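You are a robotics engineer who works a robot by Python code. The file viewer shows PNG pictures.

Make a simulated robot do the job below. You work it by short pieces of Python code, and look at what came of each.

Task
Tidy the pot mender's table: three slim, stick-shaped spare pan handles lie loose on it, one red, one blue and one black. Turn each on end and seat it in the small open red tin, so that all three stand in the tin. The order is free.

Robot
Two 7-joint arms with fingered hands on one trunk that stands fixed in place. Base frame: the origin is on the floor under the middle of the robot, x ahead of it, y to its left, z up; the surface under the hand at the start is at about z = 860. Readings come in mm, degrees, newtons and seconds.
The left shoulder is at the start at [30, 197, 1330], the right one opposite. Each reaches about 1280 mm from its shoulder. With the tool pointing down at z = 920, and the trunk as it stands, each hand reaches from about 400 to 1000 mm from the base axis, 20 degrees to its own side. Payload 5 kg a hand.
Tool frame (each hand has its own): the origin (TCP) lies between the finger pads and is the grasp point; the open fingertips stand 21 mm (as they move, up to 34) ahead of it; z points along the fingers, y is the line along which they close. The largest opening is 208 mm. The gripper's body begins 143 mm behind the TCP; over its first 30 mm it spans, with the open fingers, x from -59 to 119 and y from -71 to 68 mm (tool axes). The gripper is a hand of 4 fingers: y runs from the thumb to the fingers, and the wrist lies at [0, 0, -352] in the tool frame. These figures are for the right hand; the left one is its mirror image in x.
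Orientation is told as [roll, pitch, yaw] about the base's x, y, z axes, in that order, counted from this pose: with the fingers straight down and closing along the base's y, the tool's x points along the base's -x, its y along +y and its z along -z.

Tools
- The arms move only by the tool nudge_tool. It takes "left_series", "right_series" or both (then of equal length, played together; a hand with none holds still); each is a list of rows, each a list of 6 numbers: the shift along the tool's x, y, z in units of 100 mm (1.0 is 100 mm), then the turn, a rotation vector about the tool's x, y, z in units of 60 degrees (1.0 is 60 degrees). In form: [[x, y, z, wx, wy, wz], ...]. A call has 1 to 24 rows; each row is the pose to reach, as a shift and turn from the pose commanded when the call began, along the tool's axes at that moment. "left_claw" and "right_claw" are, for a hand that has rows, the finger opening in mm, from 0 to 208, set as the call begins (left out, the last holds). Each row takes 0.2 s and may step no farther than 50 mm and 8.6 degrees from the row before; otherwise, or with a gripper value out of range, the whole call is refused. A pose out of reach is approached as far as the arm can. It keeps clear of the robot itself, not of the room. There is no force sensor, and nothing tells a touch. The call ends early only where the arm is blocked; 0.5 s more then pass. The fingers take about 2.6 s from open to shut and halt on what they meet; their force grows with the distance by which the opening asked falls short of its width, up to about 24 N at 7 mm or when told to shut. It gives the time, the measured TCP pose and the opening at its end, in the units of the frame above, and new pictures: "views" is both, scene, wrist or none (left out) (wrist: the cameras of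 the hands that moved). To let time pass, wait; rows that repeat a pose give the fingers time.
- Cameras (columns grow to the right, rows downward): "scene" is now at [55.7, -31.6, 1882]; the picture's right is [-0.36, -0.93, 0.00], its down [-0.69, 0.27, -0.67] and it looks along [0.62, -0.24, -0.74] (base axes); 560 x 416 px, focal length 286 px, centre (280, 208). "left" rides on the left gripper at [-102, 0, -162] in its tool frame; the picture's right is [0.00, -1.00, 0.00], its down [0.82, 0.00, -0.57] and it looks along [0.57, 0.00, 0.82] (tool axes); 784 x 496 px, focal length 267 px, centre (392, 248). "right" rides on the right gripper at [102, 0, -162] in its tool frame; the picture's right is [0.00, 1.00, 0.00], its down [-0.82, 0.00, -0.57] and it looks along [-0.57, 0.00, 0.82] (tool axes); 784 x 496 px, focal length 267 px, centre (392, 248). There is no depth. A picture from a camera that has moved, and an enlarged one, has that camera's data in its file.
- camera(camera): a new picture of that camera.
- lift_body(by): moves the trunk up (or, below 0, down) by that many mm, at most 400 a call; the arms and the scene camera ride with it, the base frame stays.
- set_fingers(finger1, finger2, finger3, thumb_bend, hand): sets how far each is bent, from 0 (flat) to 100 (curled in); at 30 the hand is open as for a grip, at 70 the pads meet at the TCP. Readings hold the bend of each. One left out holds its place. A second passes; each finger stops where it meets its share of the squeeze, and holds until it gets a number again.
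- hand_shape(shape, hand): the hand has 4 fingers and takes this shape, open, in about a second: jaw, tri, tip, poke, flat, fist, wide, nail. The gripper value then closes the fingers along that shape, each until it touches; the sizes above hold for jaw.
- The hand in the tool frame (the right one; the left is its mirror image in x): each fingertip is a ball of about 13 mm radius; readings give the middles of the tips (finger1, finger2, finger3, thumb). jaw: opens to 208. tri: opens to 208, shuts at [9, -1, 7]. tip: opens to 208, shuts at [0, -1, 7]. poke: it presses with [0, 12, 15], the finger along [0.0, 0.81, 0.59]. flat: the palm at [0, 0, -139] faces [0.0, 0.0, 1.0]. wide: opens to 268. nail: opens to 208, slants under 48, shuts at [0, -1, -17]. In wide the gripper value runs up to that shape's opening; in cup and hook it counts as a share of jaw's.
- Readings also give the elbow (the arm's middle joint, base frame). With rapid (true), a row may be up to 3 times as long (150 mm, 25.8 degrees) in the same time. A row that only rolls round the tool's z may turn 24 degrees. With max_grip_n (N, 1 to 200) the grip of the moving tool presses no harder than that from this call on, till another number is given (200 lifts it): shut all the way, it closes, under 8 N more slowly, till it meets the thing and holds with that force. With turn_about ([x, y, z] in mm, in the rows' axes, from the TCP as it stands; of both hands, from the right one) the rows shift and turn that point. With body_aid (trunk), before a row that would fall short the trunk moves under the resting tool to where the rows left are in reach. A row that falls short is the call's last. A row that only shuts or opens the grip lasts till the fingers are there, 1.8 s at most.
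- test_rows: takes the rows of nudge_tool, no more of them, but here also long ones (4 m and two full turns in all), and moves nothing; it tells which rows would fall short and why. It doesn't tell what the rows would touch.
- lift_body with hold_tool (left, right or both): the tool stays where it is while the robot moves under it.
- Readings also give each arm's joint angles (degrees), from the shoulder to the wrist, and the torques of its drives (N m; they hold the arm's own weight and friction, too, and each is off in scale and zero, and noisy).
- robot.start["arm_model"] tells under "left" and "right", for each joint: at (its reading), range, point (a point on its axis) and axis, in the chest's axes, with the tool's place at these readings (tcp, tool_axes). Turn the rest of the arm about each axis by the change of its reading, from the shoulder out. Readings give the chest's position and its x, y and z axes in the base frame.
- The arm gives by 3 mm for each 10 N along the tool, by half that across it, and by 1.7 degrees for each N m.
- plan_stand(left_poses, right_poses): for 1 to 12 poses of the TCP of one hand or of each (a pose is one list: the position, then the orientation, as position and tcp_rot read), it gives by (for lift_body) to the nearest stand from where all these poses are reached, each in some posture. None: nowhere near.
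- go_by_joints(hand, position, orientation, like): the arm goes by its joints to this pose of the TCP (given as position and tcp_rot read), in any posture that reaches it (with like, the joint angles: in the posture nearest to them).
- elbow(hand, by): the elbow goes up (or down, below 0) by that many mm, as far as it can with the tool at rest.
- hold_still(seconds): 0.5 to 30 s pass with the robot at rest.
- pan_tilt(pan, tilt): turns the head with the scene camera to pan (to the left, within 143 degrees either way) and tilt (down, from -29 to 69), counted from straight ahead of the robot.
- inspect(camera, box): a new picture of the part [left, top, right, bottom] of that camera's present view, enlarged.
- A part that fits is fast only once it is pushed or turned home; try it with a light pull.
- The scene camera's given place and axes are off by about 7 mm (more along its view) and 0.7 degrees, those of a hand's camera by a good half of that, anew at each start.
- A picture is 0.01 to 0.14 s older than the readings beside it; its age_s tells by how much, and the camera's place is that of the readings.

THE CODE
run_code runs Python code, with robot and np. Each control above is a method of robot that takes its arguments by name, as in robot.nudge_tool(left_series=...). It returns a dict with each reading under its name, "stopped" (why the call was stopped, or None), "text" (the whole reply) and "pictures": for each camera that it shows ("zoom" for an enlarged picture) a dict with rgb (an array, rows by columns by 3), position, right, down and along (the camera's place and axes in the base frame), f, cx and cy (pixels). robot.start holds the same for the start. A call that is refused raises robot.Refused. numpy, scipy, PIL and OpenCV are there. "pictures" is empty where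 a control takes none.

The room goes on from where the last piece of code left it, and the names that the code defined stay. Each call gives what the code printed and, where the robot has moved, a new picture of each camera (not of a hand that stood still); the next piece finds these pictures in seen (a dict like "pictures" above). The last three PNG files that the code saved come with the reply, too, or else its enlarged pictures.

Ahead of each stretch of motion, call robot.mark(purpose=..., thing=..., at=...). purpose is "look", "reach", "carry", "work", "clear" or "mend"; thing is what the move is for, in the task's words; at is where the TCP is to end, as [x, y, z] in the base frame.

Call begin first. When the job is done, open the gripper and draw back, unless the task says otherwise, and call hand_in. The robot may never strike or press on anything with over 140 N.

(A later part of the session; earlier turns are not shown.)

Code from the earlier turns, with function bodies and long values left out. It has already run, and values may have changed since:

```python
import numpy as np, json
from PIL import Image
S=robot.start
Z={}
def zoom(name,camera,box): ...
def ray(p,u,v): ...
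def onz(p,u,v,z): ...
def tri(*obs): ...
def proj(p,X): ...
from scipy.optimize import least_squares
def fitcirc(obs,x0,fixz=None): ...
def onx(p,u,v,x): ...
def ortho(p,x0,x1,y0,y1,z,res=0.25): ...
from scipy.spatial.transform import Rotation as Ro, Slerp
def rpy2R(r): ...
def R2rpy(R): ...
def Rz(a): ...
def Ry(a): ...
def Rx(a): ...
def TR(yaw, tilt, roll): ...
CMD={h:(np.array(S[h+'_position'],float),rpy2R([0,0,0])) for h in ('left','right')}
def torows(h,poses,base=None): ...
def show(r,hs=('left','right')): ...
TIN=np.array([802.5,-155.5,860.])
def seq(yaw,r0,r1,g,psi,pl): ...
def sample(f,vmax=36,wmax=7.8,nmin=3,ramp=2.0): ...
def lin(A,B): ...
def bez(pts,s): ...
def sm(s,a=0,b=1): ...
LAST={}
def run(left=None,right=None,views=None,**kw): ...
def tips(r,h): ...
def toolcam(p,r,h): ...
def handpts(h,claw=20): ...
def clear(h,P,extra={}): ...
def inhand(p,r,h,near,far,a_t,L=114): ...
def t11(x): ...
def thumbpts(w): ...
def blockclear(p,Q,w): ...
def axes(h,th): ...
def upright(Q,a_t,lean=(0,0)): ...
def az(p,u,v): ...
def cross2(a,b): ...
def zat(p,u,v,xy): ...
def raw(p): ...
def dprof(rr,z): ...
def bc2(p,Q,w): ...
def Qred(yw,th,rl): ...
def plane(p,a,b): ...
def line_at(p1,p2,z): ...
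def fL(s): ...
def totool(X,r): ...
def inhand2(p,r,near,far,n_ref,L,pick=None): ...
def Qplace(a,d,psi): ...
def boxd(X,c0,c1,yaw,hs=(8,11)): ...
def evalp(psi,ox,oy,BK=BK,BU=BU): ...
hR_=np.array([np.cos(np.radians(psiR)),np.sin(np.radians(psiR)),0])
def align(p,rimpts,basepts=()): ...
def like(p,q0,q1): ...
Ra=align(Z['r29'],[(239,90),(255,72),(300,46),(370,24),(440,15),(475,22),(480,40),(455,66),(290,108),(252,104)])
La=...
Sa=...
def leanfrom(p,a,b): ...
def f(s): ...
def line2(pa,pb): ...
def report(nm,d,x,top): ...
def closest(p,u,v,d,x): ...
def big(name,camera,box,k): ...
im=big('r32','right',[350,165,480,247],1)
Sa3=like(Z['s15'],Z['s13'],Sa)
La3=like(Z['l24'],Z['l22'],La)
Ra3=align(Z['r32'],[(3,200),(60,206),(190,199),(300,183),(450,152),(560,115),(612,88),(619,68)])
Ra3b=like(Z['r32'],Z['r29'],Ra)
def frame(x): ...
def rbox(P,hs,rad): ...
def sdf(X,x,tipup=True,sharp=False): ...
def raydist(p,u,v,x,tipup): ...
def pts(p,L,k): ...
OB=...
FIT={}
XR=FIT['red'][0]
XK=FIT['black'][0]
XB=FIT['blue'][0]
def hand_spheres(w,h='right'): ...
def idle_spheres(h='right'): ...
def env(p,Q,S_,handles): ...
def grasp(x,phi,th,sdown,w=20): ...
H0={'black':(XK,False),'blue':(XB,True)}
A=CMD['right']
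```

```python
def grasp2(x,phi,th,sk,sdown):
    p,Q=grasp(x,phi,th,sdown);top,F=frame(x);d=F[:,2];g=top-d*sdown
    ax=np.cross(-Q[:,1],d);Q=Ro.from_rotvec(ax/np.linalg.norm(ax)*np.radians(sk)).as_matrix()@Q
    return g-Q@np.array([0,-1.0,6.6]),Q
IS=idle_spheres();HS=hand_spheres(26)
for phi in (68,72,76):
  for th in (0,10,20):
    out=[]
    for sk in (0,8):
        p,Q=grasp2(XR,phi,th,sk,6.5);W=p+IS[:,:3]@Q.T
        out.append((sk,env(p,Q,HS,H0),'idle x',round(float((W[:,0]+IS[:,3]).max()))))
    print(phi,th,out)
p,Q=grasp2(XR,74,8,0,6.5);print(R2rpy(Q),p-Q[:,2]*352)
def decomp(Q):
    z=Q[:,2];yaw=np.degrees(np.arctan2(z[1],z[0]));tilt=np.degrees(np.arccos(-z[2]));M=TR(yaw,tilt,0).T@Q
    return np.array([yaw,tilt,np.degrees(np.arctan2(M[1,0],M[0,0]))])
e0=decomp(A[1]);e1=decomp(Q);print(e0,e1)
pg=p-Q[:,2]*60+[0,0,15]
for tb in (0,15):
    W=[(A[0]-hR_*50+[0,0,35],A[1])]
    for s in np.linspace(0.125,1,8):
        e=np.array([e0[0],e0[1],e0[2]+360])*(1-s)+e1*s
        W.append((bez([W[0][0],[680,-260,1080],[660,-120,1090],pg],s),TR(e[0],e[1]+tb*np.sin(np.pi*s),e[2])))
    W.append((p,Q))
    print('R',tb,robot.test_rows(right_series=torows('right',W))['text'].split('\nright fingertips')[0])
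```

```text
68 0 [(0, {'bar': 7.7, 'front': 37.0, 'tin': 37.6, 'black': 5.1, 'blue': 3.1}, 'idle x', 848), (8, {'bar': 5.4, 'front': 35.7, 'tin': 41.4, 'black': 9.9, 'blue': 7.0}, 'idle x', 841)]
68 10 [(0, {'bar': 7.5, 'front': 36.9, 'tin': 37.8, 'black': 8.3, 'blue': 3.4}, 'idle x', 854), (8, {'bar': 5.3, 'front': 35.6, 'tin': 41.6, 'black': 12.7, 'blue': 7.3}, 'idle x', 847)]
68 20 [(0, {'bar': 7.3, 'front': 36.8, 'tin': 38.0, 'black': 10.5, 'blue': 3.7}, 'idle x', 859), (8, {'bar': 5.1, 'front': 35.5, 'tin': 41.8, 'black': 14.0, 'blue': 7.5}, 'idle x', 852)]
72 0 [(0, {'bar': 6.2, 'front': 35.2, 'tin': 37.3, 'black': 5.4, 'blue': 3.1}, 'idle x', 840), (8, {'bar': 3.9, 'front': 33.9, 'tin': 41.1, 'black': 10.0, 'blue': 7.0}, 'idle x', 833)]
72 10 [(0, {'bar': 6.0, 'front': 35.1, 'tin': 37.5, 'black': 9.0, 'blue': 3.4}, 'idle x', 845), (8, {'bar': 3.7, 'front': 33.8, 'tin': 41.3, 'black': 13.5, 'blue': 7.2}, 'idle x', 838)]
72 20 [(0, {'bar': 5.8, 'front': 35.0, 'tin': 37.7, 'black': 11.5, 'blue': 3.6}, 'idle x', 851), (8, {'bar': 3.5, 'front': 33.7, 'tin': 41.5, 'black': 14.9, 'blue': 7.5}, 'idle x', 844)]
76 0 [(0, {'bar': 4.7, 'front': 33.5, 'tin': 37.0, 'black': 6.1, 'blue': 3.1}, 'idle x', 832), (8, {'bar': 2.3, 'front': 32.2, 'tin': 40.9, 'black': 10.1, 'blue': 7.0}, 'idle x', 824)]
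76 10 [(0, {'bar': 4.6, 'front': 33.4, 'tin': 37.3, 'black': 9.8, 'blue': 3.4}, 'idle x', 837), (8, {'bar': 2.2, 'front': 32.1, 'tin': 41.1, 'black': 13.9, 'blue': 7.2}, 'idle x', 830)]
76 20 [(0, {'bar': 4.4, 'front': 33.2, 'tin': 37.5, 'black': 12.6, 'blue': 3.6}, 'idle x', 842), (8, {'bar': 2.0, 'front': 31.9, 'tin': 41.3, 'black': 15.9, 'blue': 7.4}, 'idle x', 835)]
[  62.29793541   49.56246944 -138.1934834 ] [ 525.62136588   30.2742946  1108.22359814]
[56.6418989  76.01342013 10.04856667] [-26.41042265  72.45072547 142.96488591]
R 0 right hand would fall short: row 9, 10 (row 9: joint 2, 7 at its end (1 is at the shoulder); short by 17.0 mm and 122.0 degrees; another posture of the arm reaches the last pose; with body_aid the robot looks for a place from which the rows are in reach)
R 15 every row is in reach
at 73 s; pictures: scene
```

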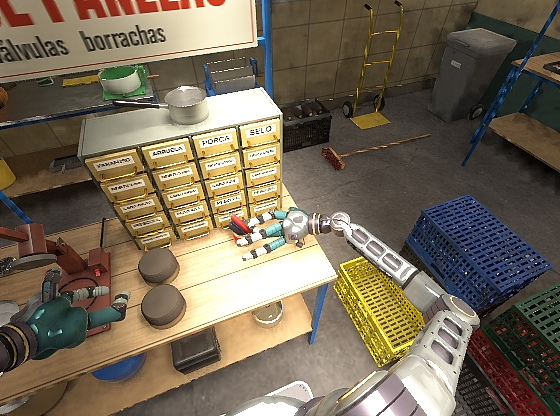

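```python
pG,QG=grasp2(XR,72,8,2,6.5);print(pG,env(pG,QG,HS,H0))
A=CMD['right'];e0=decomp(A[1])+[0,0,360];e1=decomp(QG);pg=pG-QG[:,2]*48+[0,0,4]
def f(s):
    u=np.clip((s-0.06)/0.9,0,1);e=e0*(1-u)+e1*u
    return bez([A[0],A[0]-hR_*110+[0,0,120],[690,-270,1130],[650,-160,1130],[700,-70,1040],pg],s),TR(e[0],e[1]+14*np.sin(np.pi*u),e[2])
P=sample(f,vmax=36,wmax=8.4,ramp=2);print(len(P))
HA={'red':(XR,True),**H0};ALL=np.vstack([HS,IS])
E=[env(p,Q,ALL,HA) for p,Q in P]
print({k:min(e[k] for e in E) for k in E[0]},'table',min((p[2]+ALL[:,:3]@Q[2]-ALL[:,3]).min() for p,Q in P)-860)
print([e['tin'] for e in E]);print([e['bar'] for e in E])
# placing pose for red
top,F=frame(XR);aT=QG.T@(-F[:,2]);gT=np.array([0,-1.0,6.6]);footT=gT+aT*121.5
uT=np.array([0,0,1.])
Qv=Qplace(aT,uT,-22);pv=TIN+[17,-17,3]-Qv@footT;print(pv,decomp(Qv),env(pv,Qv,ALL,H0))
idx=list(np.linspace(0,len(P)-1,21).round().astype(int))
print(robot.test_rows(right_series=torows('right',[P[i] for i in idx]+[(pG,QG),(pv+[0,0,45],Qv),(pv,Qv)]))['text'])
```

```text
[ 826.18441566 -119.24529318 1002.19925674] {'bar': 5.5, 'front': 34.8, 'tin': 38.4, 'black': 9.6, 'blue': 4.3}
32
{'bar': 26.4, 'front': 56.5, 'tin': 18.9, 'red': 31.8, 'black': 20.9, 'blue': 36.0} table 26.749174063051214
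[18.9, 42.9, 68.7, 84.0, 96.8, 94.1, 90.0, 85.2, 80.5, 76.5, 73.7, 72.7, 73.7, 76.7, 73.0, 68.5, 66.1, 65.8, 67.5, 70.7, 75.0, 80.0, 85.2, 90.3, 95.1, 99.5, 103.5, 95.5, 84.4, 73.4, 64.0, 60.5]
[26.4, 38.1, 54.8, 68.6, 79.9, 84.6, 89.8, 97.0, 105.3, 114.0, 122.3, 130.0, 136.6, 137.4, 133.9, 131.8, 131.3, 132.2, 134.6, 138.1, 141.5, 136.6, 131.1, 125.2, 119.3, 113.5, 108.3, 96.2, 82.8, 69.6, 54.4, 46.0]
[ 813.06114866 -170.97639996  985.38308342] [ -22.           82.00490527 -177.98036105] {'bar': 11.9, 'front': 41.8, 'tin': 33.9, 'black': -8.2, 'blue': 0.4}
right hand would fall short: row 23, 24 (row 23: the arm would meet the other arm; short by 7.0 mm and 37.0 degrees; another posture of the arm reaches the last pose; with body_aid the robot looks for a place from which the rows are in reach)
right fingertips at the last pose, as now bent (base frame): [[750.0, -309.0, 1021.0], [816.0, -181.0, 987.0], [742.0, -303.0, 948.0], [821.0, -160.0, 988.0]]
at 73 s; pictures: scene
```

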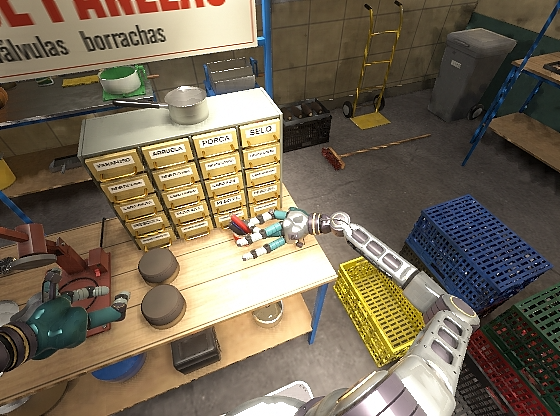

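```python
def handle_pts(top,F,tipup=True):
    o=[]
    for s in np.linspace(14,128,14):
        for a,b in [(8,0),(7,9.8),(0,11.1),(-7,9.8),(-8,0),(-7,-9.8),(0,-11.1),(7,-9.8)]: o.append(top+F[:,0]*a+F[:,1]*b-F[:,2]*s)
    return np.array(o)
def held(x,pG,QG):
    top,F=frame(x);return (handle_pts(top,F)-pG)@QG, QG.T@(top-F[:,2]*128-pG), QG.T@(-F[:,2])
def envheld(p,Q,HP,handles):
    W=p+HP@Q.T;o={}
    ins=W[:,2]<939
    o['wall']=41.5-np.hypot(W[ins,0]-TIN[0],W[ins,1]-TIN[1]).max() if ins.any() else 99
    for nm,(x,tu) in handles.items(): o['h'+nm]=sdf(W,x,tu).min()
    return {k:round(float(v),1) for k,v in o.items()}
HS30=hand_spheres(26)
res=[]
for phi,th,sk in [(72,8,2),(72,16,2),(74,22,1),(76,28,0),(78,34,0)]:
    pG,QG=grasp2(XR,phi,th,sk,6.5);eg=env(pG,QG,HS,H0);ix=(pG[0]+IS[:,:3]@QG[0]+IS[:,3]).max()
    HP,fT,aT=held(XR,pG,QG);best=None
    for psi in (-20,-14,-8,-3,2):
        Qv=Qplace(aT,np.array([0,0,1.]),psi)
        for hh in (-12,-8,-4,0,4):
            for ll in (-22.5,-23.5,-24.5):
                c=np.array([0.595,0.804])*hh+np.array([-0.804,0.595])*ll
                pv=TIN+[c[0],c[1],3]-Qv@fT;e=env(pv,Qv,HS30,H0);e.update(envheld(pv,Qv,HP,H0));e['idle']=round(854-(pv[0]+IS[:,:3]@Qv[0]+IS[:,3]).max(),1)
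                sc=min(e['black'],e['blue'],e['wall'],e['hblue'],e['idle']-3)
                if best is None or sc>best[0]: best=(sc,psi,np.round(c,1),e)
    print((phi,th,sk),eg,round(854-ix,1),'\n   ',best)
```

```text
(72, 8, 2) {'bar': 5.5, 'front': 34.8, 'tin': 38.4, 'black': 9.6, 'blue': 4.3} 11.6 
    (4.4, 2, array([ 14.1, -20.4]), {'bar': 24.1, 'front': 53.7, 'tin': 34.1, 'black': 4.4, 'blue': 13.5, 'wall': 4.6, 'hblack': 16.4, 'hblue': 7.8, 'idle': np.float64(14.0)})
(72, 16, 2) {'bar': 5.3, 'front': 34.7, 'tin': 38.6, 'black': 11.7, 'blue': 4.5} 7.2 
    (5.4, 2, array([ 13.3, -19.8]), {'bar': 25.1, 'front': 54.7, 'tin': 33.8, 'black': 5.4, 'blue': 13.3, 'wall': 5.6, 'hblack': 15.4, 'hblue': 6.8, 'idle': np.float64(10.4)})
(74, 22, 1) {'bar': 4.8, 'front': 33.9, 'tin': 38.1, 'black': 12.8, 'blue': 4.2} 7.5 
    (4.2, 2, array([ 11., -23.]), {'bar': 27.3, 'front': 57.0, 'tin': 34.0, 'black': 9.8, 'blue': 16.2, 'wall': 4.2, 'hblack': 14.7, 'hblue': 6.4, 'idle': np.float64(8.7)})
(76, 28, 0) {'bar': 4.2, 'front': 33.1, 'tin': 37.7, 'black': 13.4, 'blue': 3.8} 8.1 
    (5.3, -3, array([ 13.3, -19.8]), {'bar': 24.3, 'front': 54.4, 'tin': 33.6, 'black': 5.3, 'blue': 12.2, 'wall': 5.6, 'hblack': 15.4, 'hblue': 6.9, 'idle': np.float64(12.9)})
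(78, 34, 0) {'bar': 3.4, 'front': 32.1, 'tin': 37.7, 'black': 14.1, 'blue': 3.9} 6.9 
    (5.6, -3, array([ 13.3, -19.8]), {'bar': 24.2, 'front': 54.3, 'tin': 33.7, 'black': 6.5, 'blue': 12.2, 'wall': 5.6, 'hblack': 15.5, 'hblue': 6.7, 'idle': np.float64(9.6)})
at 73 s; pictures: none, as the robot has not moved
```

```python
pG,QG=grasp2(XR,73,18,1.5,6.5);e1=decomp(QG);print(e1,env(pG,QG,HS,H0))
A=CMD['right'];pg=pG-QG[:,2]*45+[0,0,2]
HP,fT,aT=held(XR,pG,QG);Qv=Qplace(aT,np.array([0,0,1.]),1);pv=TIN+[13.3,-19.8,3]-Qv@fT
for bump in (14,22):
    def f(s):
        u=np.clip((s-0.06)/0.9,0,1);e=e0*(1-u)+e1*u
        return bez([A[0],A[0]-hR_*100+[0,0,110],[700,-270,1130],[670,-170,1130],[710,-80,1050],pg],s),TR(e[0],e[1]+bump*np.sin(np.pi*u),e[2])
    P=sample(f,vmax=36,wmax=8.4,ramp=2);print(len(P))
    E=[env(p,Q,ALL,HA) for p,Q in P]
    print({k:min(e[k] for e in E) for k in E[0]},'table',round(min((p[2]+ALL[:,:3]@Q[2]-ALL[:,3]).min() for p,Q in P)-860))
    idx=list(np.linspace(0,len(P)-1,20).round().astype(int))
    Lm=lin((pG,QG),(pv+[0,0,45],Qv))
    print(bump,robot.test_rows(right_series=torows('right',[P[i] for i in idx]+[(pG,QG),Lm(0.5),Lm(1),(pv,Qv)]))['text'])
    print('first 24:',robot.test_rows(right_series=torows('right',P[:24]))['text'].split('\n')[0])
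```

```text
[-31.84127296  63.69507801 142.17098723] {'bar': 5.1, 'front': 34.3, 'tin': 38.3, 'black': 12.1, 'blue': 4.3}
32
{'bar': 26.4, 'front': 56.5, 'tin': 18.9, 'red': 27.8, 'black': 24.9, 'blue': 35.4} table 27
14 right hand would fall short: row 18, 19, 20, 21, 22, 23 (row 18: joint 2, 7 at its end (1 is at the shoulder); short by 11.0 mm and 131.0 degrees; another posture of the arm reaches the last pose; with body_aid the robot looks for a place from which the rows are in reach)
right fingertips at the last pose, as now bent (base frame): [[812.0, -327.0, 1024.0], [816.0, -184.0, 987.0], [789.0, -325.0, 953.0], [813.0, -162.0, 988.0]]
first 24: every row is in reach
33
{'bar': 26.4, 'front': 56.5, 'tin': 19.0, 'red': 27.8, 'black': 24.9, 'blue': 35.4} table 27
22 right hand would fall short: row 18, 19, 20, 21, 22, 23 (row 18: joint 2, 7 at its end (1 is at the shoulder); short by 10.0 mm and 129.0 degrees; another posture of the arm reaches the last pose; with body_aid the robot looks for a place from which the rows are in reach)
right fingertips at the last pose, as now bent (base frame): [[812.0, -327.0, 1024.0], [816.0, -184.0, 987.0], [789.0, -325.0, 953.0], [813.0, -162.0, 988.0]]
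first 24: every row is in reach
at 73 s; pictures: scene
```

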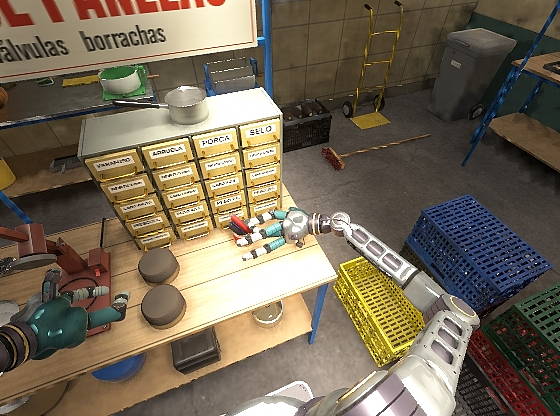

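```python
AM=S['arm_model'];CH=np.array(LAST['r']['chest position']);CA=np.array(LAST['r']['chest axes']).T
def fk(h,q):
    m=AM[h];R=np.eye(3);t=np.zeros(3);pts_=[]
    for i in range(7):
        a=np.array(m['axis'][i]);c=np.array(m['point'][i]);pts_.append(R@c+t)
        Ri=Ro.from_rotvec(a*np.radians(q[i]-m['at'][i])).as_matrix()
        t=t+R@(c-Ri@c);R=R@Ri
    return CH+CA@(R@np.array(m['tcp'])+t),CA@R@np.array(m['tool_axes']).T,[CH+CA@x for x in pts_]
p_,Q_,_=fk('right',LAST['r']['right_joint angles']);print(p_,R2rpy(Q_))
def ik(h,p,Q,q0,j3=None):
    rg=np.array(AM[h]['range'])
    def res(q):
        a,B,_=fk(h,q);o=np.r_[a-p,Ro.from_matrix(B@Q.T).as_rotvec(degrees=True)*4]
        return np.r_[o,(q-q0)*0.003] if j3 is None else np.r_[o,(q[2]-j3),(q-q0)*0.001]
    o=least_squares(res,np.array(q0,float));return np.round(o.x),round(float(np.linalg.norm(o.fun[:6])),1)
for nm,(p,Q) in (('pre',(pg,QG)),('grasp',(pG,QG)),('place',(pv,Qv))):
    for j3 in (0,20,40,60,80):
        q,e=ik('right',p,Q,[30,80,j3,120,10,-85,-30],j3);print('R',nm,q,e,np.round(fk('right',q)[2][3]))
for nm,(p,Q) in (('grasp',(pG,QG)),('place',(pv,Qv))):
    for j3 in (-40,-20,0,20):
        q,e=ik('left',p,Q,[-40,60,j3,120,-20,-30,0],j3);print('L',nm,q,e,np.round(fk('left',q)[2][3]))
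```

```text
[ 779.67648851 -198.53722072  973.47763593] [ 35.1488372  -73.21497535  20.27145946]
R pre [-22.  60.   0. 113.  62. -72.  28.] 0.0 [ 433. -112. 1577.]
R pre [ -4.  63.  20. 113.  54. -86.  19.] 0.0 [ 472. -216. 1518.]
R pre [  12.   72.   40.  113.   41. -100.    6.] 0.0 [ 490. -302. 1417.]
R pre [  28.   90.   60.  113.   20. -113.  -16.] 0.0 [ 469. -369. 1246.]
R pre [  38.  118.   80.  113.  -14. -115.  -51.] 0.0 [ 386. -328. 1038.]
R grasp [-18.  62.   0. 109.  58. -70.  27.] 0.0 [ 450. -132. 1554.]
R grasp [ -1.  65.  20. 109.  50. -84.  17.] 0.0 [ 479. -232. 1495.]
R grasp [ 16.  74.  40. 109.  37. -97.   3.] 0.0 [ 488. -327. 1391.]
R grasp [  30.   91.   60.  109.   17. -108.  -19.] 0.0 [ 462. -381. 1233.]
R grasp [  40.  117.   80.  109.  -13. -109.  -50.] 0.0 [ 381. -345. 1039.]
R place [  9.  58.   0. 125.  -3. -76.  70.] 0.0 [ 452. -334. 1513.]
R place [ 28.  61.  20. 125.  -6. -74.  52.] 0.0 [ 423. -445. 1450.]
R place [ 47.  71.  40. 125.  -9. -71.  30.] 0.0 [ 365. -540. 1339.]
R place [ 65.  93.  60. 125. -11. -66.  -2.] 0.0 [ 265. -572. 1145.]
R place [ 79. 130.  80. 125.  -7. -59. -50.] 0.0 [ 140. -415.  918.]
L grasp [-43.  69. -40. 114. -20. -57. -28.] 0.0 [ 383.  -29. 1564.]
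L grasp [-26.  61. -20. 114. -18. -51. -50.] 0.0 [ 429.   97. 1577.]
L grasp [ -9.  58.  -0. 114. -14. -46. -71.] 0.0 [ 452.  209. 1558.]
L grasp [  9.  61.  20. 114.  -7. -43. -93.] 0.0 [ 464.  315. 1498.]
L place [-68.  88. -40. 105.  50. -43. -79.] 0.0 [ 234. -216. 1465.]
L place [-50.  77. -20. 105.  47. -59. -98.] 0.0 [ 346. -113. 1517.]
L place [ -32.   74.   -0.  105.   39.  -73. -113.] 0.0 [ 429.   -7. 1502.]
L place [ -13.   77.   20.  105.   29.  -84. -130.] 0.0 [ 489.  107. 1437.]
at 73 s; pictures: none, as the robot has not moved
```

```python
A=CMD['right'];vw=(np.array([675,-420,1140.]),TR(60,28,0));Lr=lin(A,vw)
PR=sample(lambda s:(bez([A[0],A[0]-hR_*90+[0,0,50],vw[0]],s),Lr(sm(s,0.05,1))[1]),vmax=34,wmax=7.5,ramp=2)
E=[env(p,Q,np.vstack([hand_spheres(30),IS]),HA) for p,Q in PR];print(len(PR),{k:min(e[k] for e in E) for k in E[0]})
print([min(env(p,Q,hand_spheres(w),HA)[k] for k in ('bar','red')) for (p,Q),w in zip(PR,np.minimum(110,16*np.arange(1,30)))])
print(robot.test_rows(right_series=torows('right',PR))['text'])
ISL=idle_spheres('left');ALL_L=np.vstack([HS,ISL])
AL=CMD['left'];eL=decomp(AL[1]);print(eL)
def fLg(s):
    u=min(1,s/0.92);e=eL*(1-u)+e1*u
    return bez([AL[0],[620,200,1120],[660,60,1090],pg-QG[:,2]*70,pg],s),TR(e[0],e[1]-12*np.sin(np.pi*u),e[2])
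PLg=sample(fLg,vmax=38,wmax=8.2,ramp=2.2);print(len(PLg))
E=[env(p,Q,ALL_L,HA) for p,Q in PLg];print({k:min(e[k] for e in E) for k in E[0]},'low',round(min((p[2]+ALL_L[:,:3]@Q[2]-ALL_L[:,3]).min() for p,Q in PLg)))
print('polisher',min(np.linalg.norm((p+Q@v[:3])[:2]-[760,495]) for p,Q in PLg for v in ISL))
idx=list(np.linspace(0,len(PLg)-1,14).round().astype(int))
LL=[AL]*3+[PLg[i] for i in idx]+[(pG,QG),Lm(0.5),Lm(1),(pv,Qv)]
RR=[PR[len(PR)//3],PR[2*len(PR)//3]]+[PR[-1]]*(len(LL)-2)
print(robot.test_rows(left_series=torows('left',LL),right_series=torows('right',RR))['text'])
```

```text
12 {'bar': 27.1, 'front': 56.5, 'tin': 17.6, 'red': 35.0, 'black': 44.2, 'blue': 50.5}
[28.8, 36.1, 49.2, 55.4, 60.3, 59.3, 66.7, 75.6, 80.7, 85.2, 91.6, 94.1]
every row is in reach
right fingertips at the last pose, as now bent (base frame): [[524.0, -375.0, 1133.0], [667.0, -411.0, 1136.0], [557.0, -319.0, 1168.0], [686.0, -423.0, 1138.0]]
[-3.50000000e+01  4.80000000e+01 -2.33877632e-16]
21
{'bar': 39.1, 'front': 68.6, 'tin': 63.4, 'red': 27.8, 'black': 24.9, 'blue': 35.4} low 988
polisher 134.84263808144922
every row is in reach
left fingertips at the last pose, as now bent (base frame): [[779.0, -338.0, 954.0], [816.0, -207.0, 984.0], [801.0, -340.0, 1024.0], [812.0, -140.0, 987.0]]
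right fingertips at the last pose, as now bent (base frame): [[524.0, -375.0, 1133.0], [667.0, -411.0, 1136.0], [557.0, -319.0, 1168.0], [686.0, -423.0, 1138.0]]
at 73 s; pictures: scene
```

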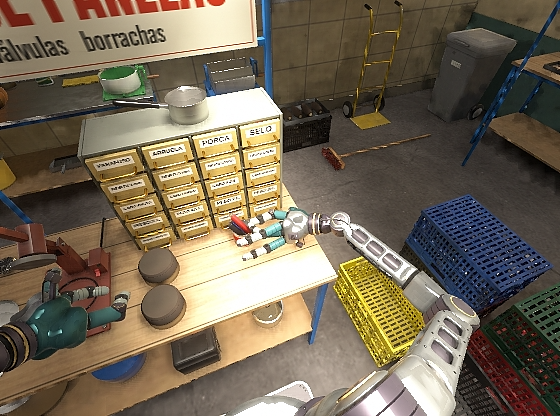

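```python
robot.mark(purpose='clear',thing='red handle',at=vw[0].tolist())
r=run(right=PR,right_claw=120,views='both')
c=proj(seen['right'],TIN+[10,10,80]);print(c)
zoom('r33','right',[int(c[0])-65,int(c[1])-48,int(c[0])+65,int(c[1])+48])
zoom('s16','scene',[205,195,298,264])
```

```text
right rows 12 cmd [ 675. -420. 1140.] pos err [0.1 1.1 4.5] rot err [-0.  -0.3  0.2]
t 75.8 stopped None
  right position [675.1, -418.9, 1144.5]
  right tcp_rot [-0.3, -28.1, 60.3]
  right width 119.9
  right bend [0.0, 47.0, 0.0, 47.0]
  right fingertips [[37.7, 165.5, -20.0], [-0.6, 73.2, 7.2], [-37.1, 161.7, -16.7], [-0.1, -74.2, 6.8]]
  right joint angles [78.6, 54.6, 86.2, 96.5, 126.0, -68.5, 41.5]
  right joint torques [-10.81, -33.47, 34.37, -8.2, 1.11, 1.47, 0.13]
  right elbow [148.7, -646.8, 1456.0]
[392.51572393 182.12917625]
r33 {'position': [588.6, -562.6, 1239.2], 'right': [-0.8644, 0.5029, -0.0016], 'down': [0.2274, 0.3937, 0.8906], 'along': [0.4486, 0.7695, -0.4546], 'f': 1381.3, 'cx': 392.0, 'cy': 589.0, 'age_s': 0.026, 'rgb': (496, 784, 3)}
s16 {'position': [53.8, -31.7, 1881.7], 'right': [-0.3632, -0.9317, 0.0005], 'down': [-0.6917, 0.2693, -0.6701], 'along': [0.6242, -0.2437, -0.7423], 'f': 1723.2, 'cx': 451.6, 'cy': 78.5, 'age_s': 0.037, 'rgb': (416, 560, 3)}
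at 76 s; pictures: scene, right, r33.png, s16.png
```

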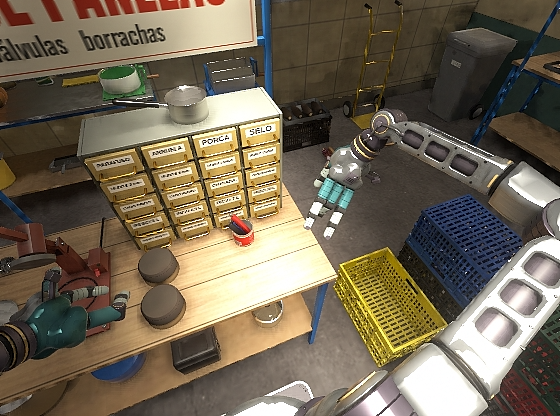

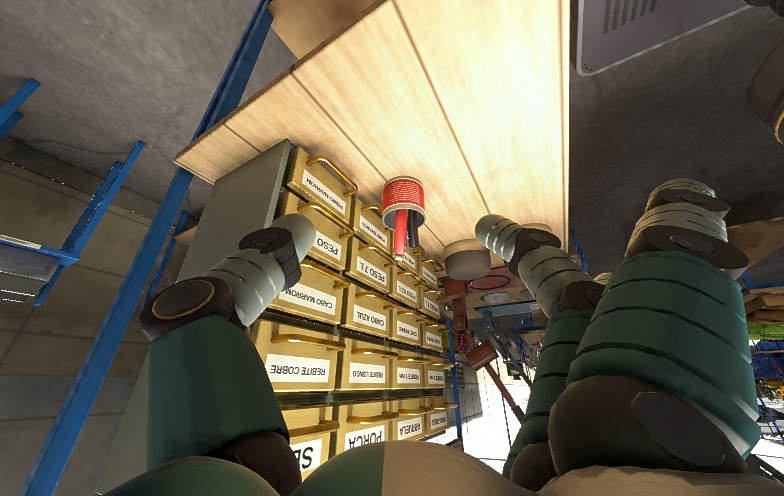

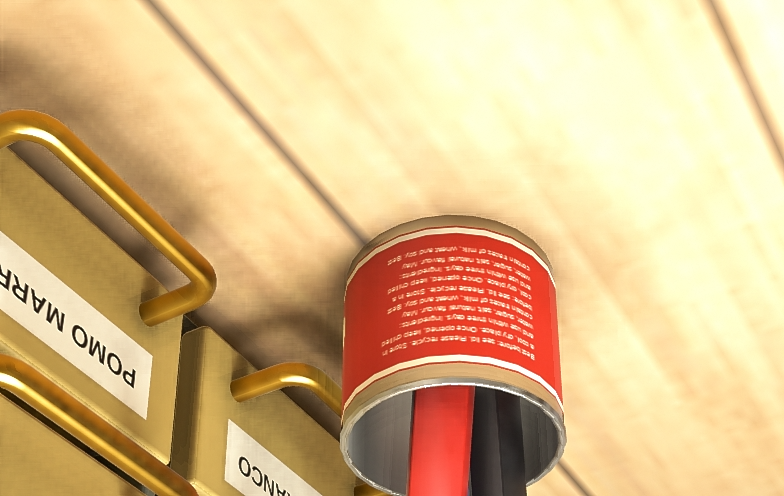

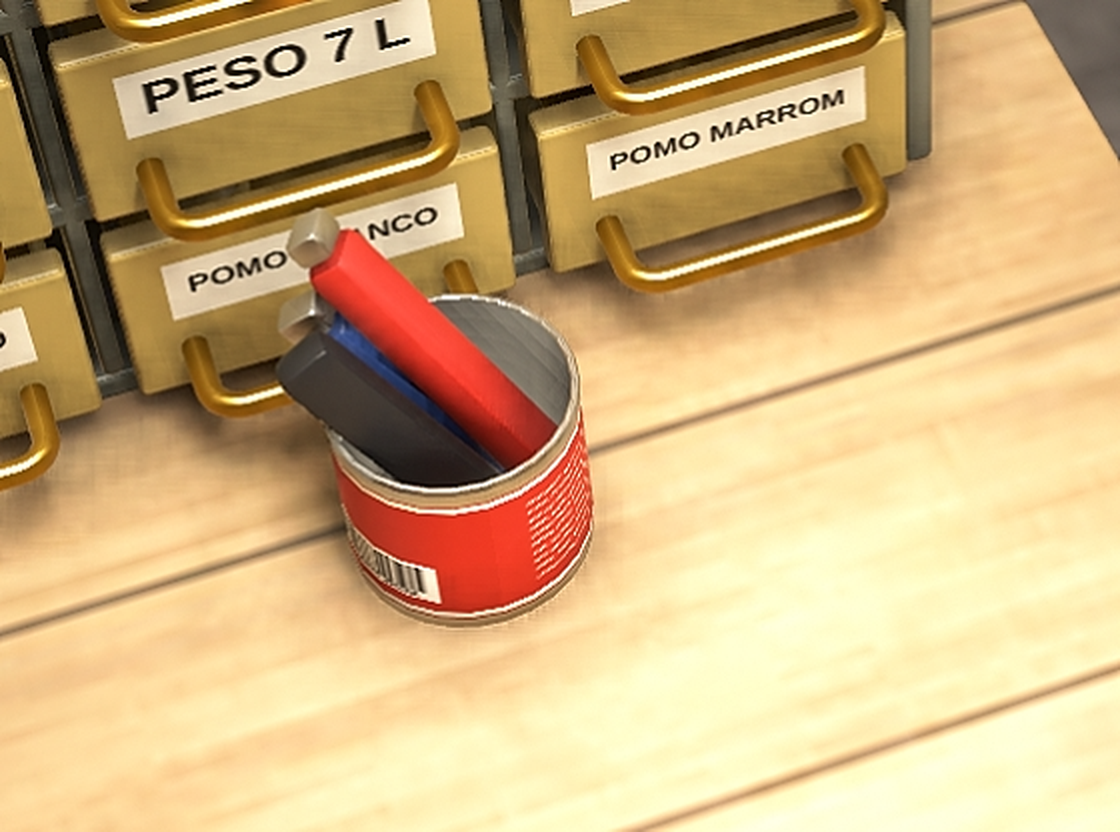

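```python
robot.mark(purpose='mend',thing='red handle',at=pG.round().tolist())
r=run(left=PLg,left_claw=27,views='both');print(tips(r,'left'))
def zoomr(name,camera,box,rot=False,k=1):
    z=robot.inspect(camera=camera,box=box);p=z['pictures']['zoom'];Z[name]=p
    im=Image.fromarray(p['rgb'].astype(np.uint8))
    if k!=1: im=im.resize((int(im.width*k),int(im.height*k)),Image.LANCZOS)
    im.save(name+'.png');return p
zoomr('r34','right',[350,180,510,281],k=1.5)
zoomr('l25','left',[290,120,500,280])
zoom('s17','scene',[190,190,283,259])
```

```text
left rows 21 cmd [ 792.6  -97.4 1024.9] pos err [-2.   1.1 -1. ] rot err [ 0.1 -0.1 -0.3]
t 81.3 stopped None
  left position [790.6, -96.3, 1023.9]
  left tcp_rot [51.0, 45.2, -151.9]
  left width 26.0
  left bend [0.0, 65.0, 0.0, 65.0]
  left fingertips [[-36.7, 164.3, -19.7], [0.2, 26.5, 8.4], [36.9, 164.0, -19.1], [-0.3, -28.8, 5.9]]
  left joint angles [-7.9, 52.6, -0.3, 121.7, -14.7, -49.3, -71.2]
  left joint torques [-10.68, -49.92, 11.93, -6.48, -0.69, -3.78, 0.32]
  left elbow [433.5, 231.0, 1589.5]
[[ 721.6 -233.  1096.6]
 [ 792.1 -121.8 1034.8]
 [ 767.9 -208.6 1148.4]
 [ 800.4  -75.7 1005.3]]
s17 {'position': [55.8, -34.6, 1881.6], 'right': [-0.3633, -0.9317, -0.0005], 'down': [-0.6924, 0.2704, -0.6689], 'along': [0.6234, -0.2427, -0.7433], 'f': 1723.2, 'cx': 541.9, 'cy': 108.6, 'age_s': 0.015, 'rgb': (416, 560, 3)}
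at 81 s; pictures: scene, left, r34.png, l25.png, s17.png
```

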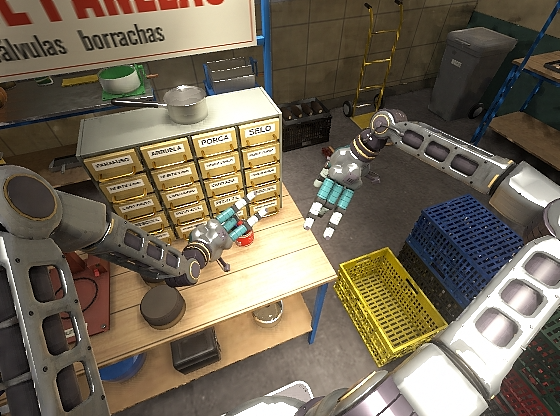

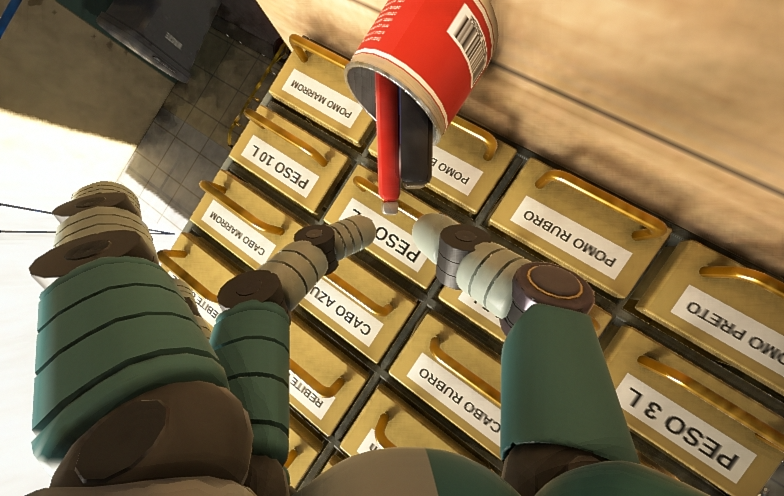

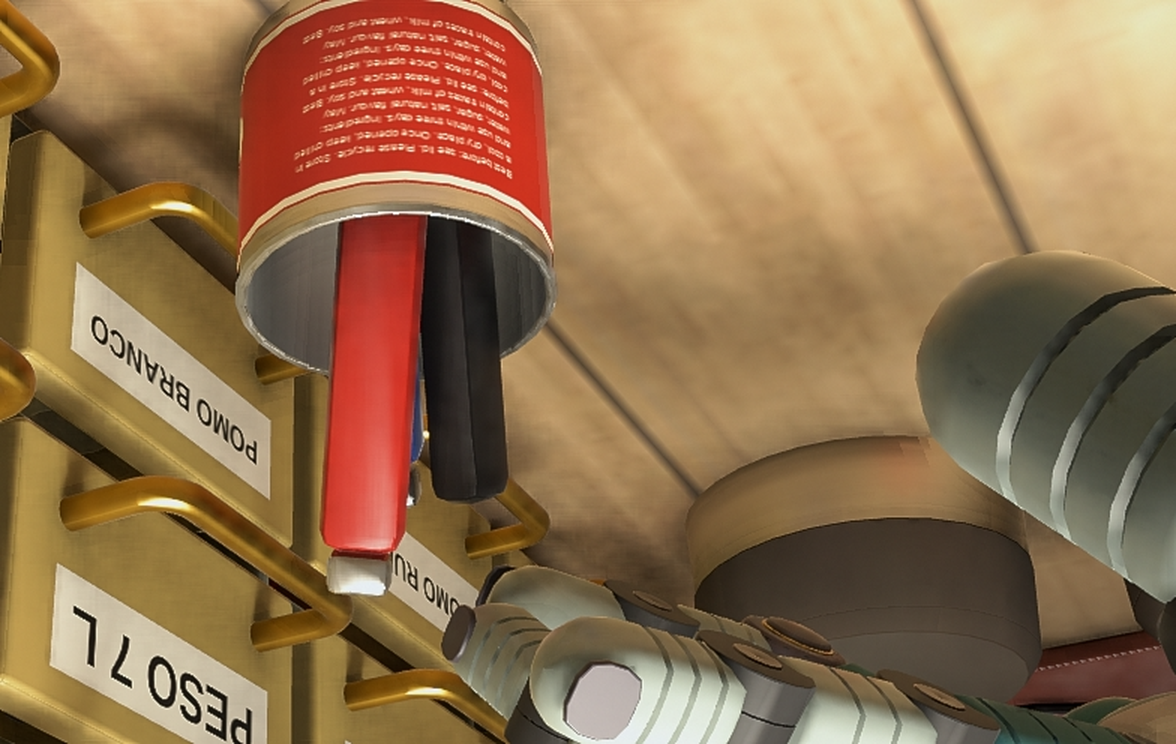

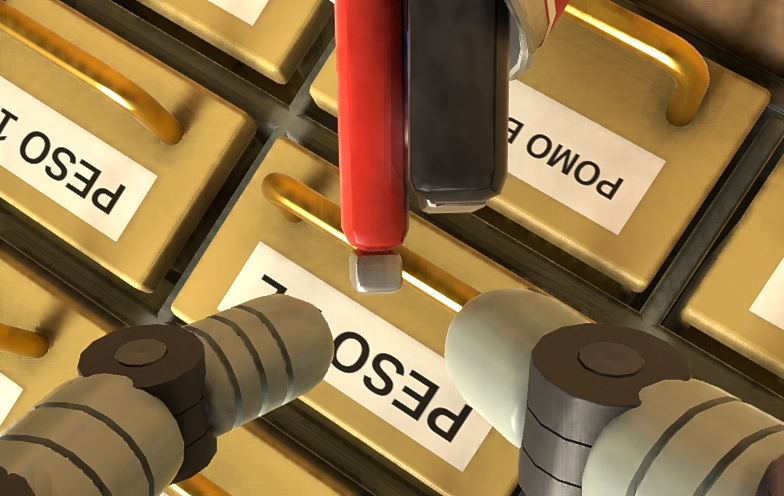

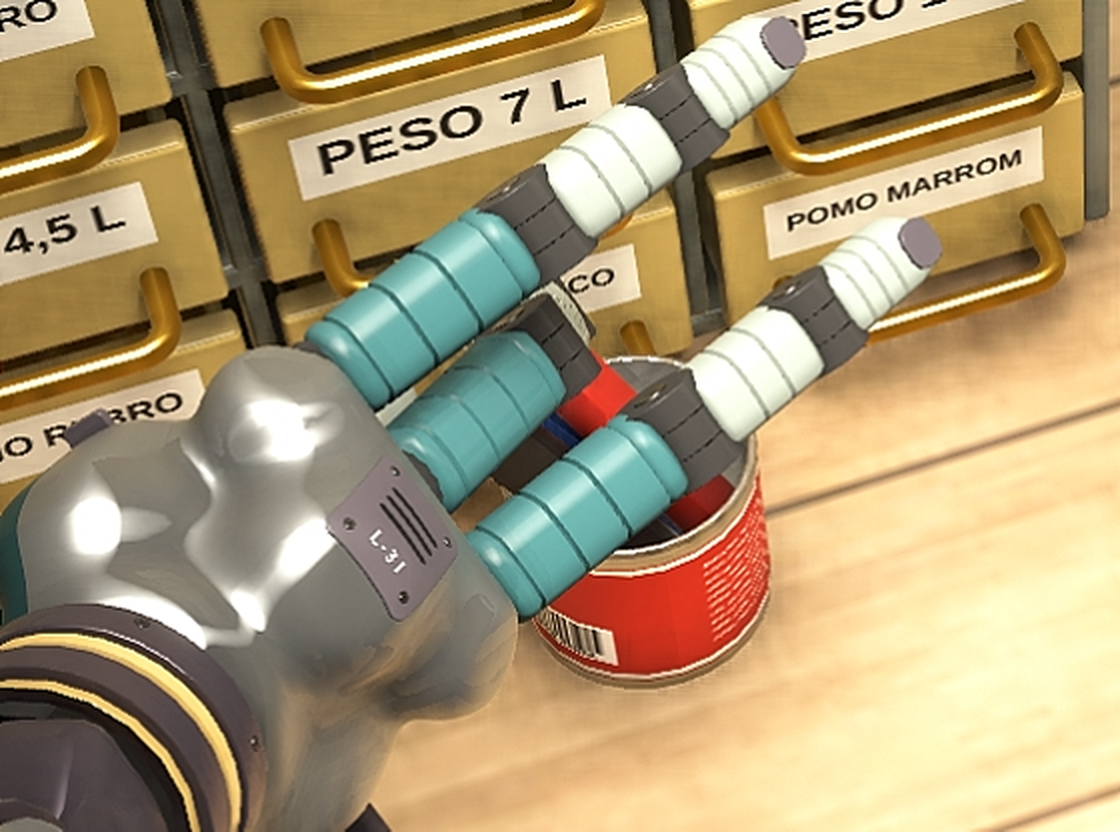

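```python
T=tips(r,'left')
print('proj R',[np.round(proj(Z['r34'],t)*1.5) for t in T[[1,3]]],'proj L',[np.round(proj(Z['l25'],t)) for t in T[[1,3]]])
tipc=tri((Z['l25'],376,272),(Z['r34'],359/1.5,573/1.5));fb=tri((Z['l25'],283,345),(Z['r34'],495/1.5,650/1.5));tb=tri((Z['l25'],505,350),(Z['r34'],532/1.5,617/1.5))
print(tipc,fb,tb)
Qm=rpy2R(r['left_tcp_rot'])
mid=fb[0]+(tb[0]-fb[0])*(12.5+13)/(27+26)
print('shift tool',Qm.T@(tipc[0]-mid),'world',tipc[0]-mid,'planned',pG-CMD['left'][0],QG.T@(pG-CMD['left'][0]))
print('black top',tri((Z['l25'],456,197),(Z['r34'],470/1.5,490/1.5)),'blue tip', tri((Z['l25'],455,208),(Z['r34'],395/1.5,495/1.5)))
print('bar corner',tri((Z['l25'],277,187),(Z['r34'],175/1.5,492/1.5)))
print('model tip',frame(XR)[0]-frame(XR)[1][:,2]*6.5,'black',frame(XK)[0],'blue',frame(XB)[0])
```

```text
proj R [array([483., 646.]), array([522., 611.])] proj L [array([271., 337.]), array([503., 341.])]
(array([ 830.3, -120.3, 1004.6]), [0.6, 0.6]) (array([ 790.6, -117.6, 1034.8]), [0.0, 0.0]) (array([ 798.1,  -73.9, 1007.1]), [0.1, 0.1])
shift tool [ 2.58703856  3.23557392 46.18462282] world [ 36.09150943 -23.7254717  -16.87264151] planned [ 34.26949947 -21.28218128 -21.94166908] [-1.41610972 -1.09959627 45.8862964 ]
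black top (array([ 801.8, -105.7,  980.2]), [1.6, 1.6]) blue tip (array([ 823.8, -110.1,  978.1]), [1.7, 1.7])
bar corner (array([ 858.1, -172.9,  995.7]), [1.1, 1.1])
model tip [ 832.03895713 -121.01091095  999.52214298] black [ 803.78169854 -105.87796979  977.00780693] blue [ 827.81166028 -111.2732442   973.2757347 ]
at 81 s; pictures: none, as the robot has not moved
```

```python
A=CMD['left'];B=(A[0]+A[1]@np.array([2.2,3.2,45.5]),A[1])
r=run(left=sample(lambda s:(bez([A[0],A[0]+A[1]@np.array([2.2,3.2,15]),B[0]],s),A[1]),vmax=13,ramp=2.5),views='wrist');print(tips(r,'left'))
zoomr('r35','right',[350,180,510,281],k=1.5)
zoomr('l26','left',[310,170,480,278])
```

```text
left rows 6 cmd [ 828.  -120.8 1008.1] pos err [-1.3  1.9  1. ] rot err [ 0.2 -0.  -0.2]
t 83.0 stopped None
  left position [826.7, -118.9, 1009.1]
  left tcp_rot [50.9, 45.2, -151.9]
  left width 26.0
  left bend [0.0, 65.0, 0.0, 65.0]
  left fingertips [[-36.7, 164.3, -19.7], [0.2, 26.5, 8.4], [36.9, 164.0, -19.1], [-0.3, -28.8, 5.9]]
  left joint angles [-9.0, 56.3, -0.1, 115.2, -13.9, -46.5, -70.6]
  left joint torques [-11.37, -51.39, 11.83, -7.08, -0.6, -3.67, 0.31]
  left elbow [444.9, 214.4, 1568.4]
[[ 757.9 -255.8 1081.7]
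 [ 828.2 -144.4 1020. ]
 [ 804.2 -231.4 1133.5]
 [ 836.4  -98.3  990.5]]
at 83 s; pictures: scene, left, r35.png, l26.png
```

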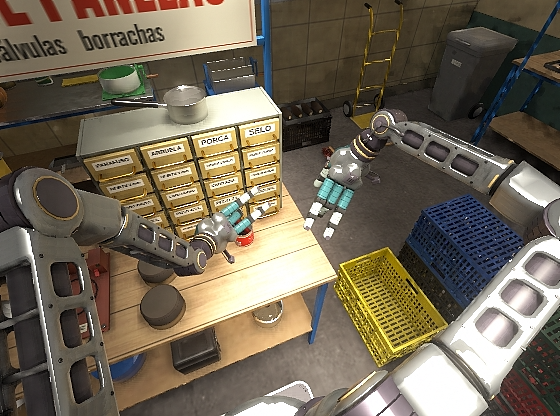

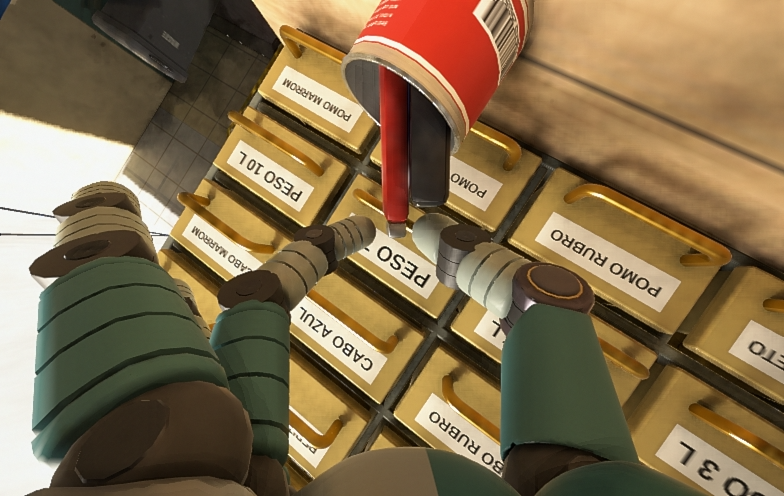

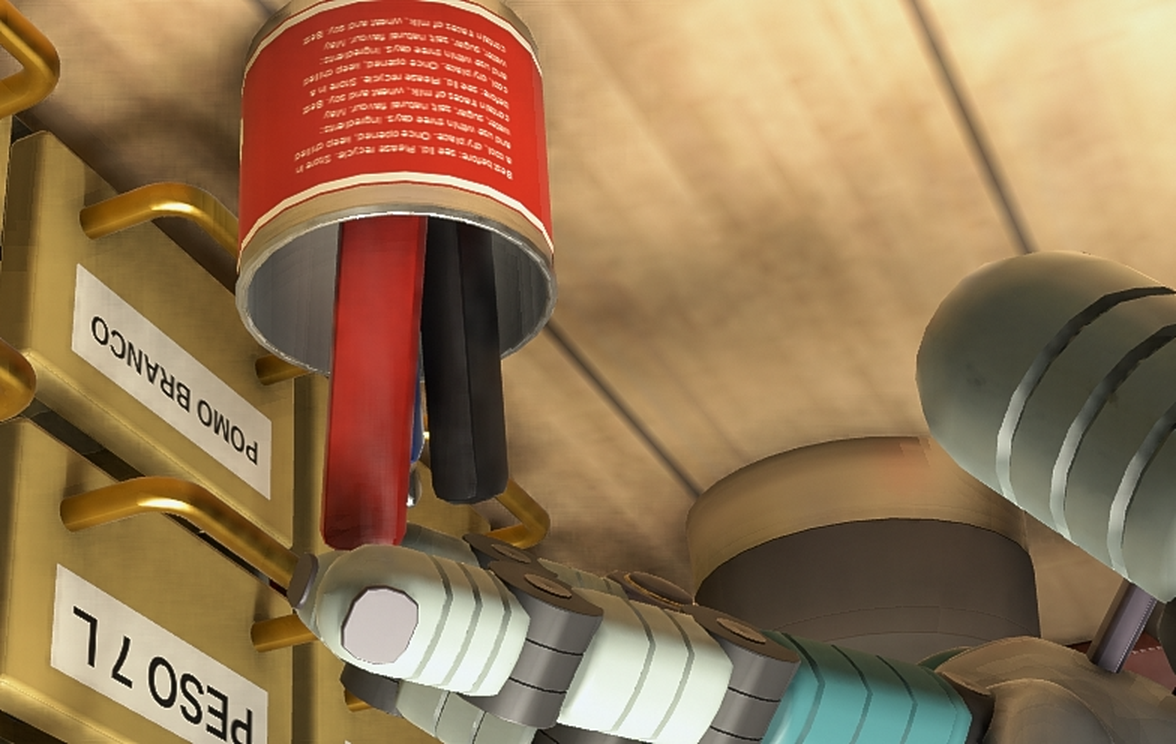

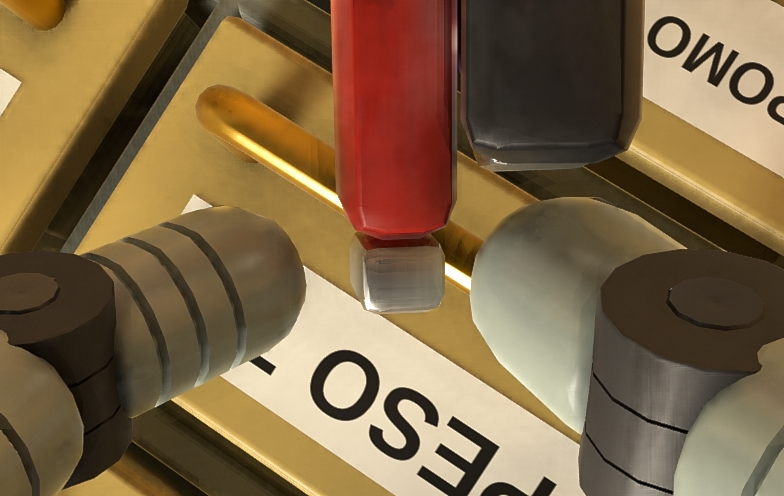

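```python
A=CMD['left'];B=(A[0]+A[1]@np.array([0.8,-1.0,0]),A[1])
r=run(left=[B]*4,left_claw=0,max_grip_n=14,views='wrist');print(tips(r,'left'))
zoomr('r36','right',[350,180,510,281],k=1.5)
zoomr('l27','left',[310,170,480,278])
```

```text
left rows 4 cmd [ 828.7 -119.7 1008.1] pos err [-3.4  1.5  1. ] rot err [ 0.2 -0.  -0.2]
t 84.2 stopped None
  left position [825.3, -118.2, 1009.1]
  left tcp_rot [50.9, 45.2, -151.9]
  left width 11.1
  left bend [5.0, 69.0, 5.0, 68.0]
  left fingertips [[-37.1, 155.7, -12.7], [-0.3, 17.0, 8.0], [36.8, 157.7, -13.1], [-0.3, -20.1, 5.1]]
  left joint angles [-9.0, 56.2, -0.1, 115.3, -14.0, -46.5, -70.6]
  left joint torques [-11.88, -51.63, 11.83, -7.39, -0.42, -3.87, 0.27]
  left elbow [446.1, 214.5, 1566.1]
[[ 763.2 -251.5 1073.6]
 [ 828.  -136.  1014.6]
 [ 808.5 -228.4 1127.3]
 [ 832.8 -104.3  995.6]]
at 84 s; pictures: scene, left, r36.png, l27.png
```

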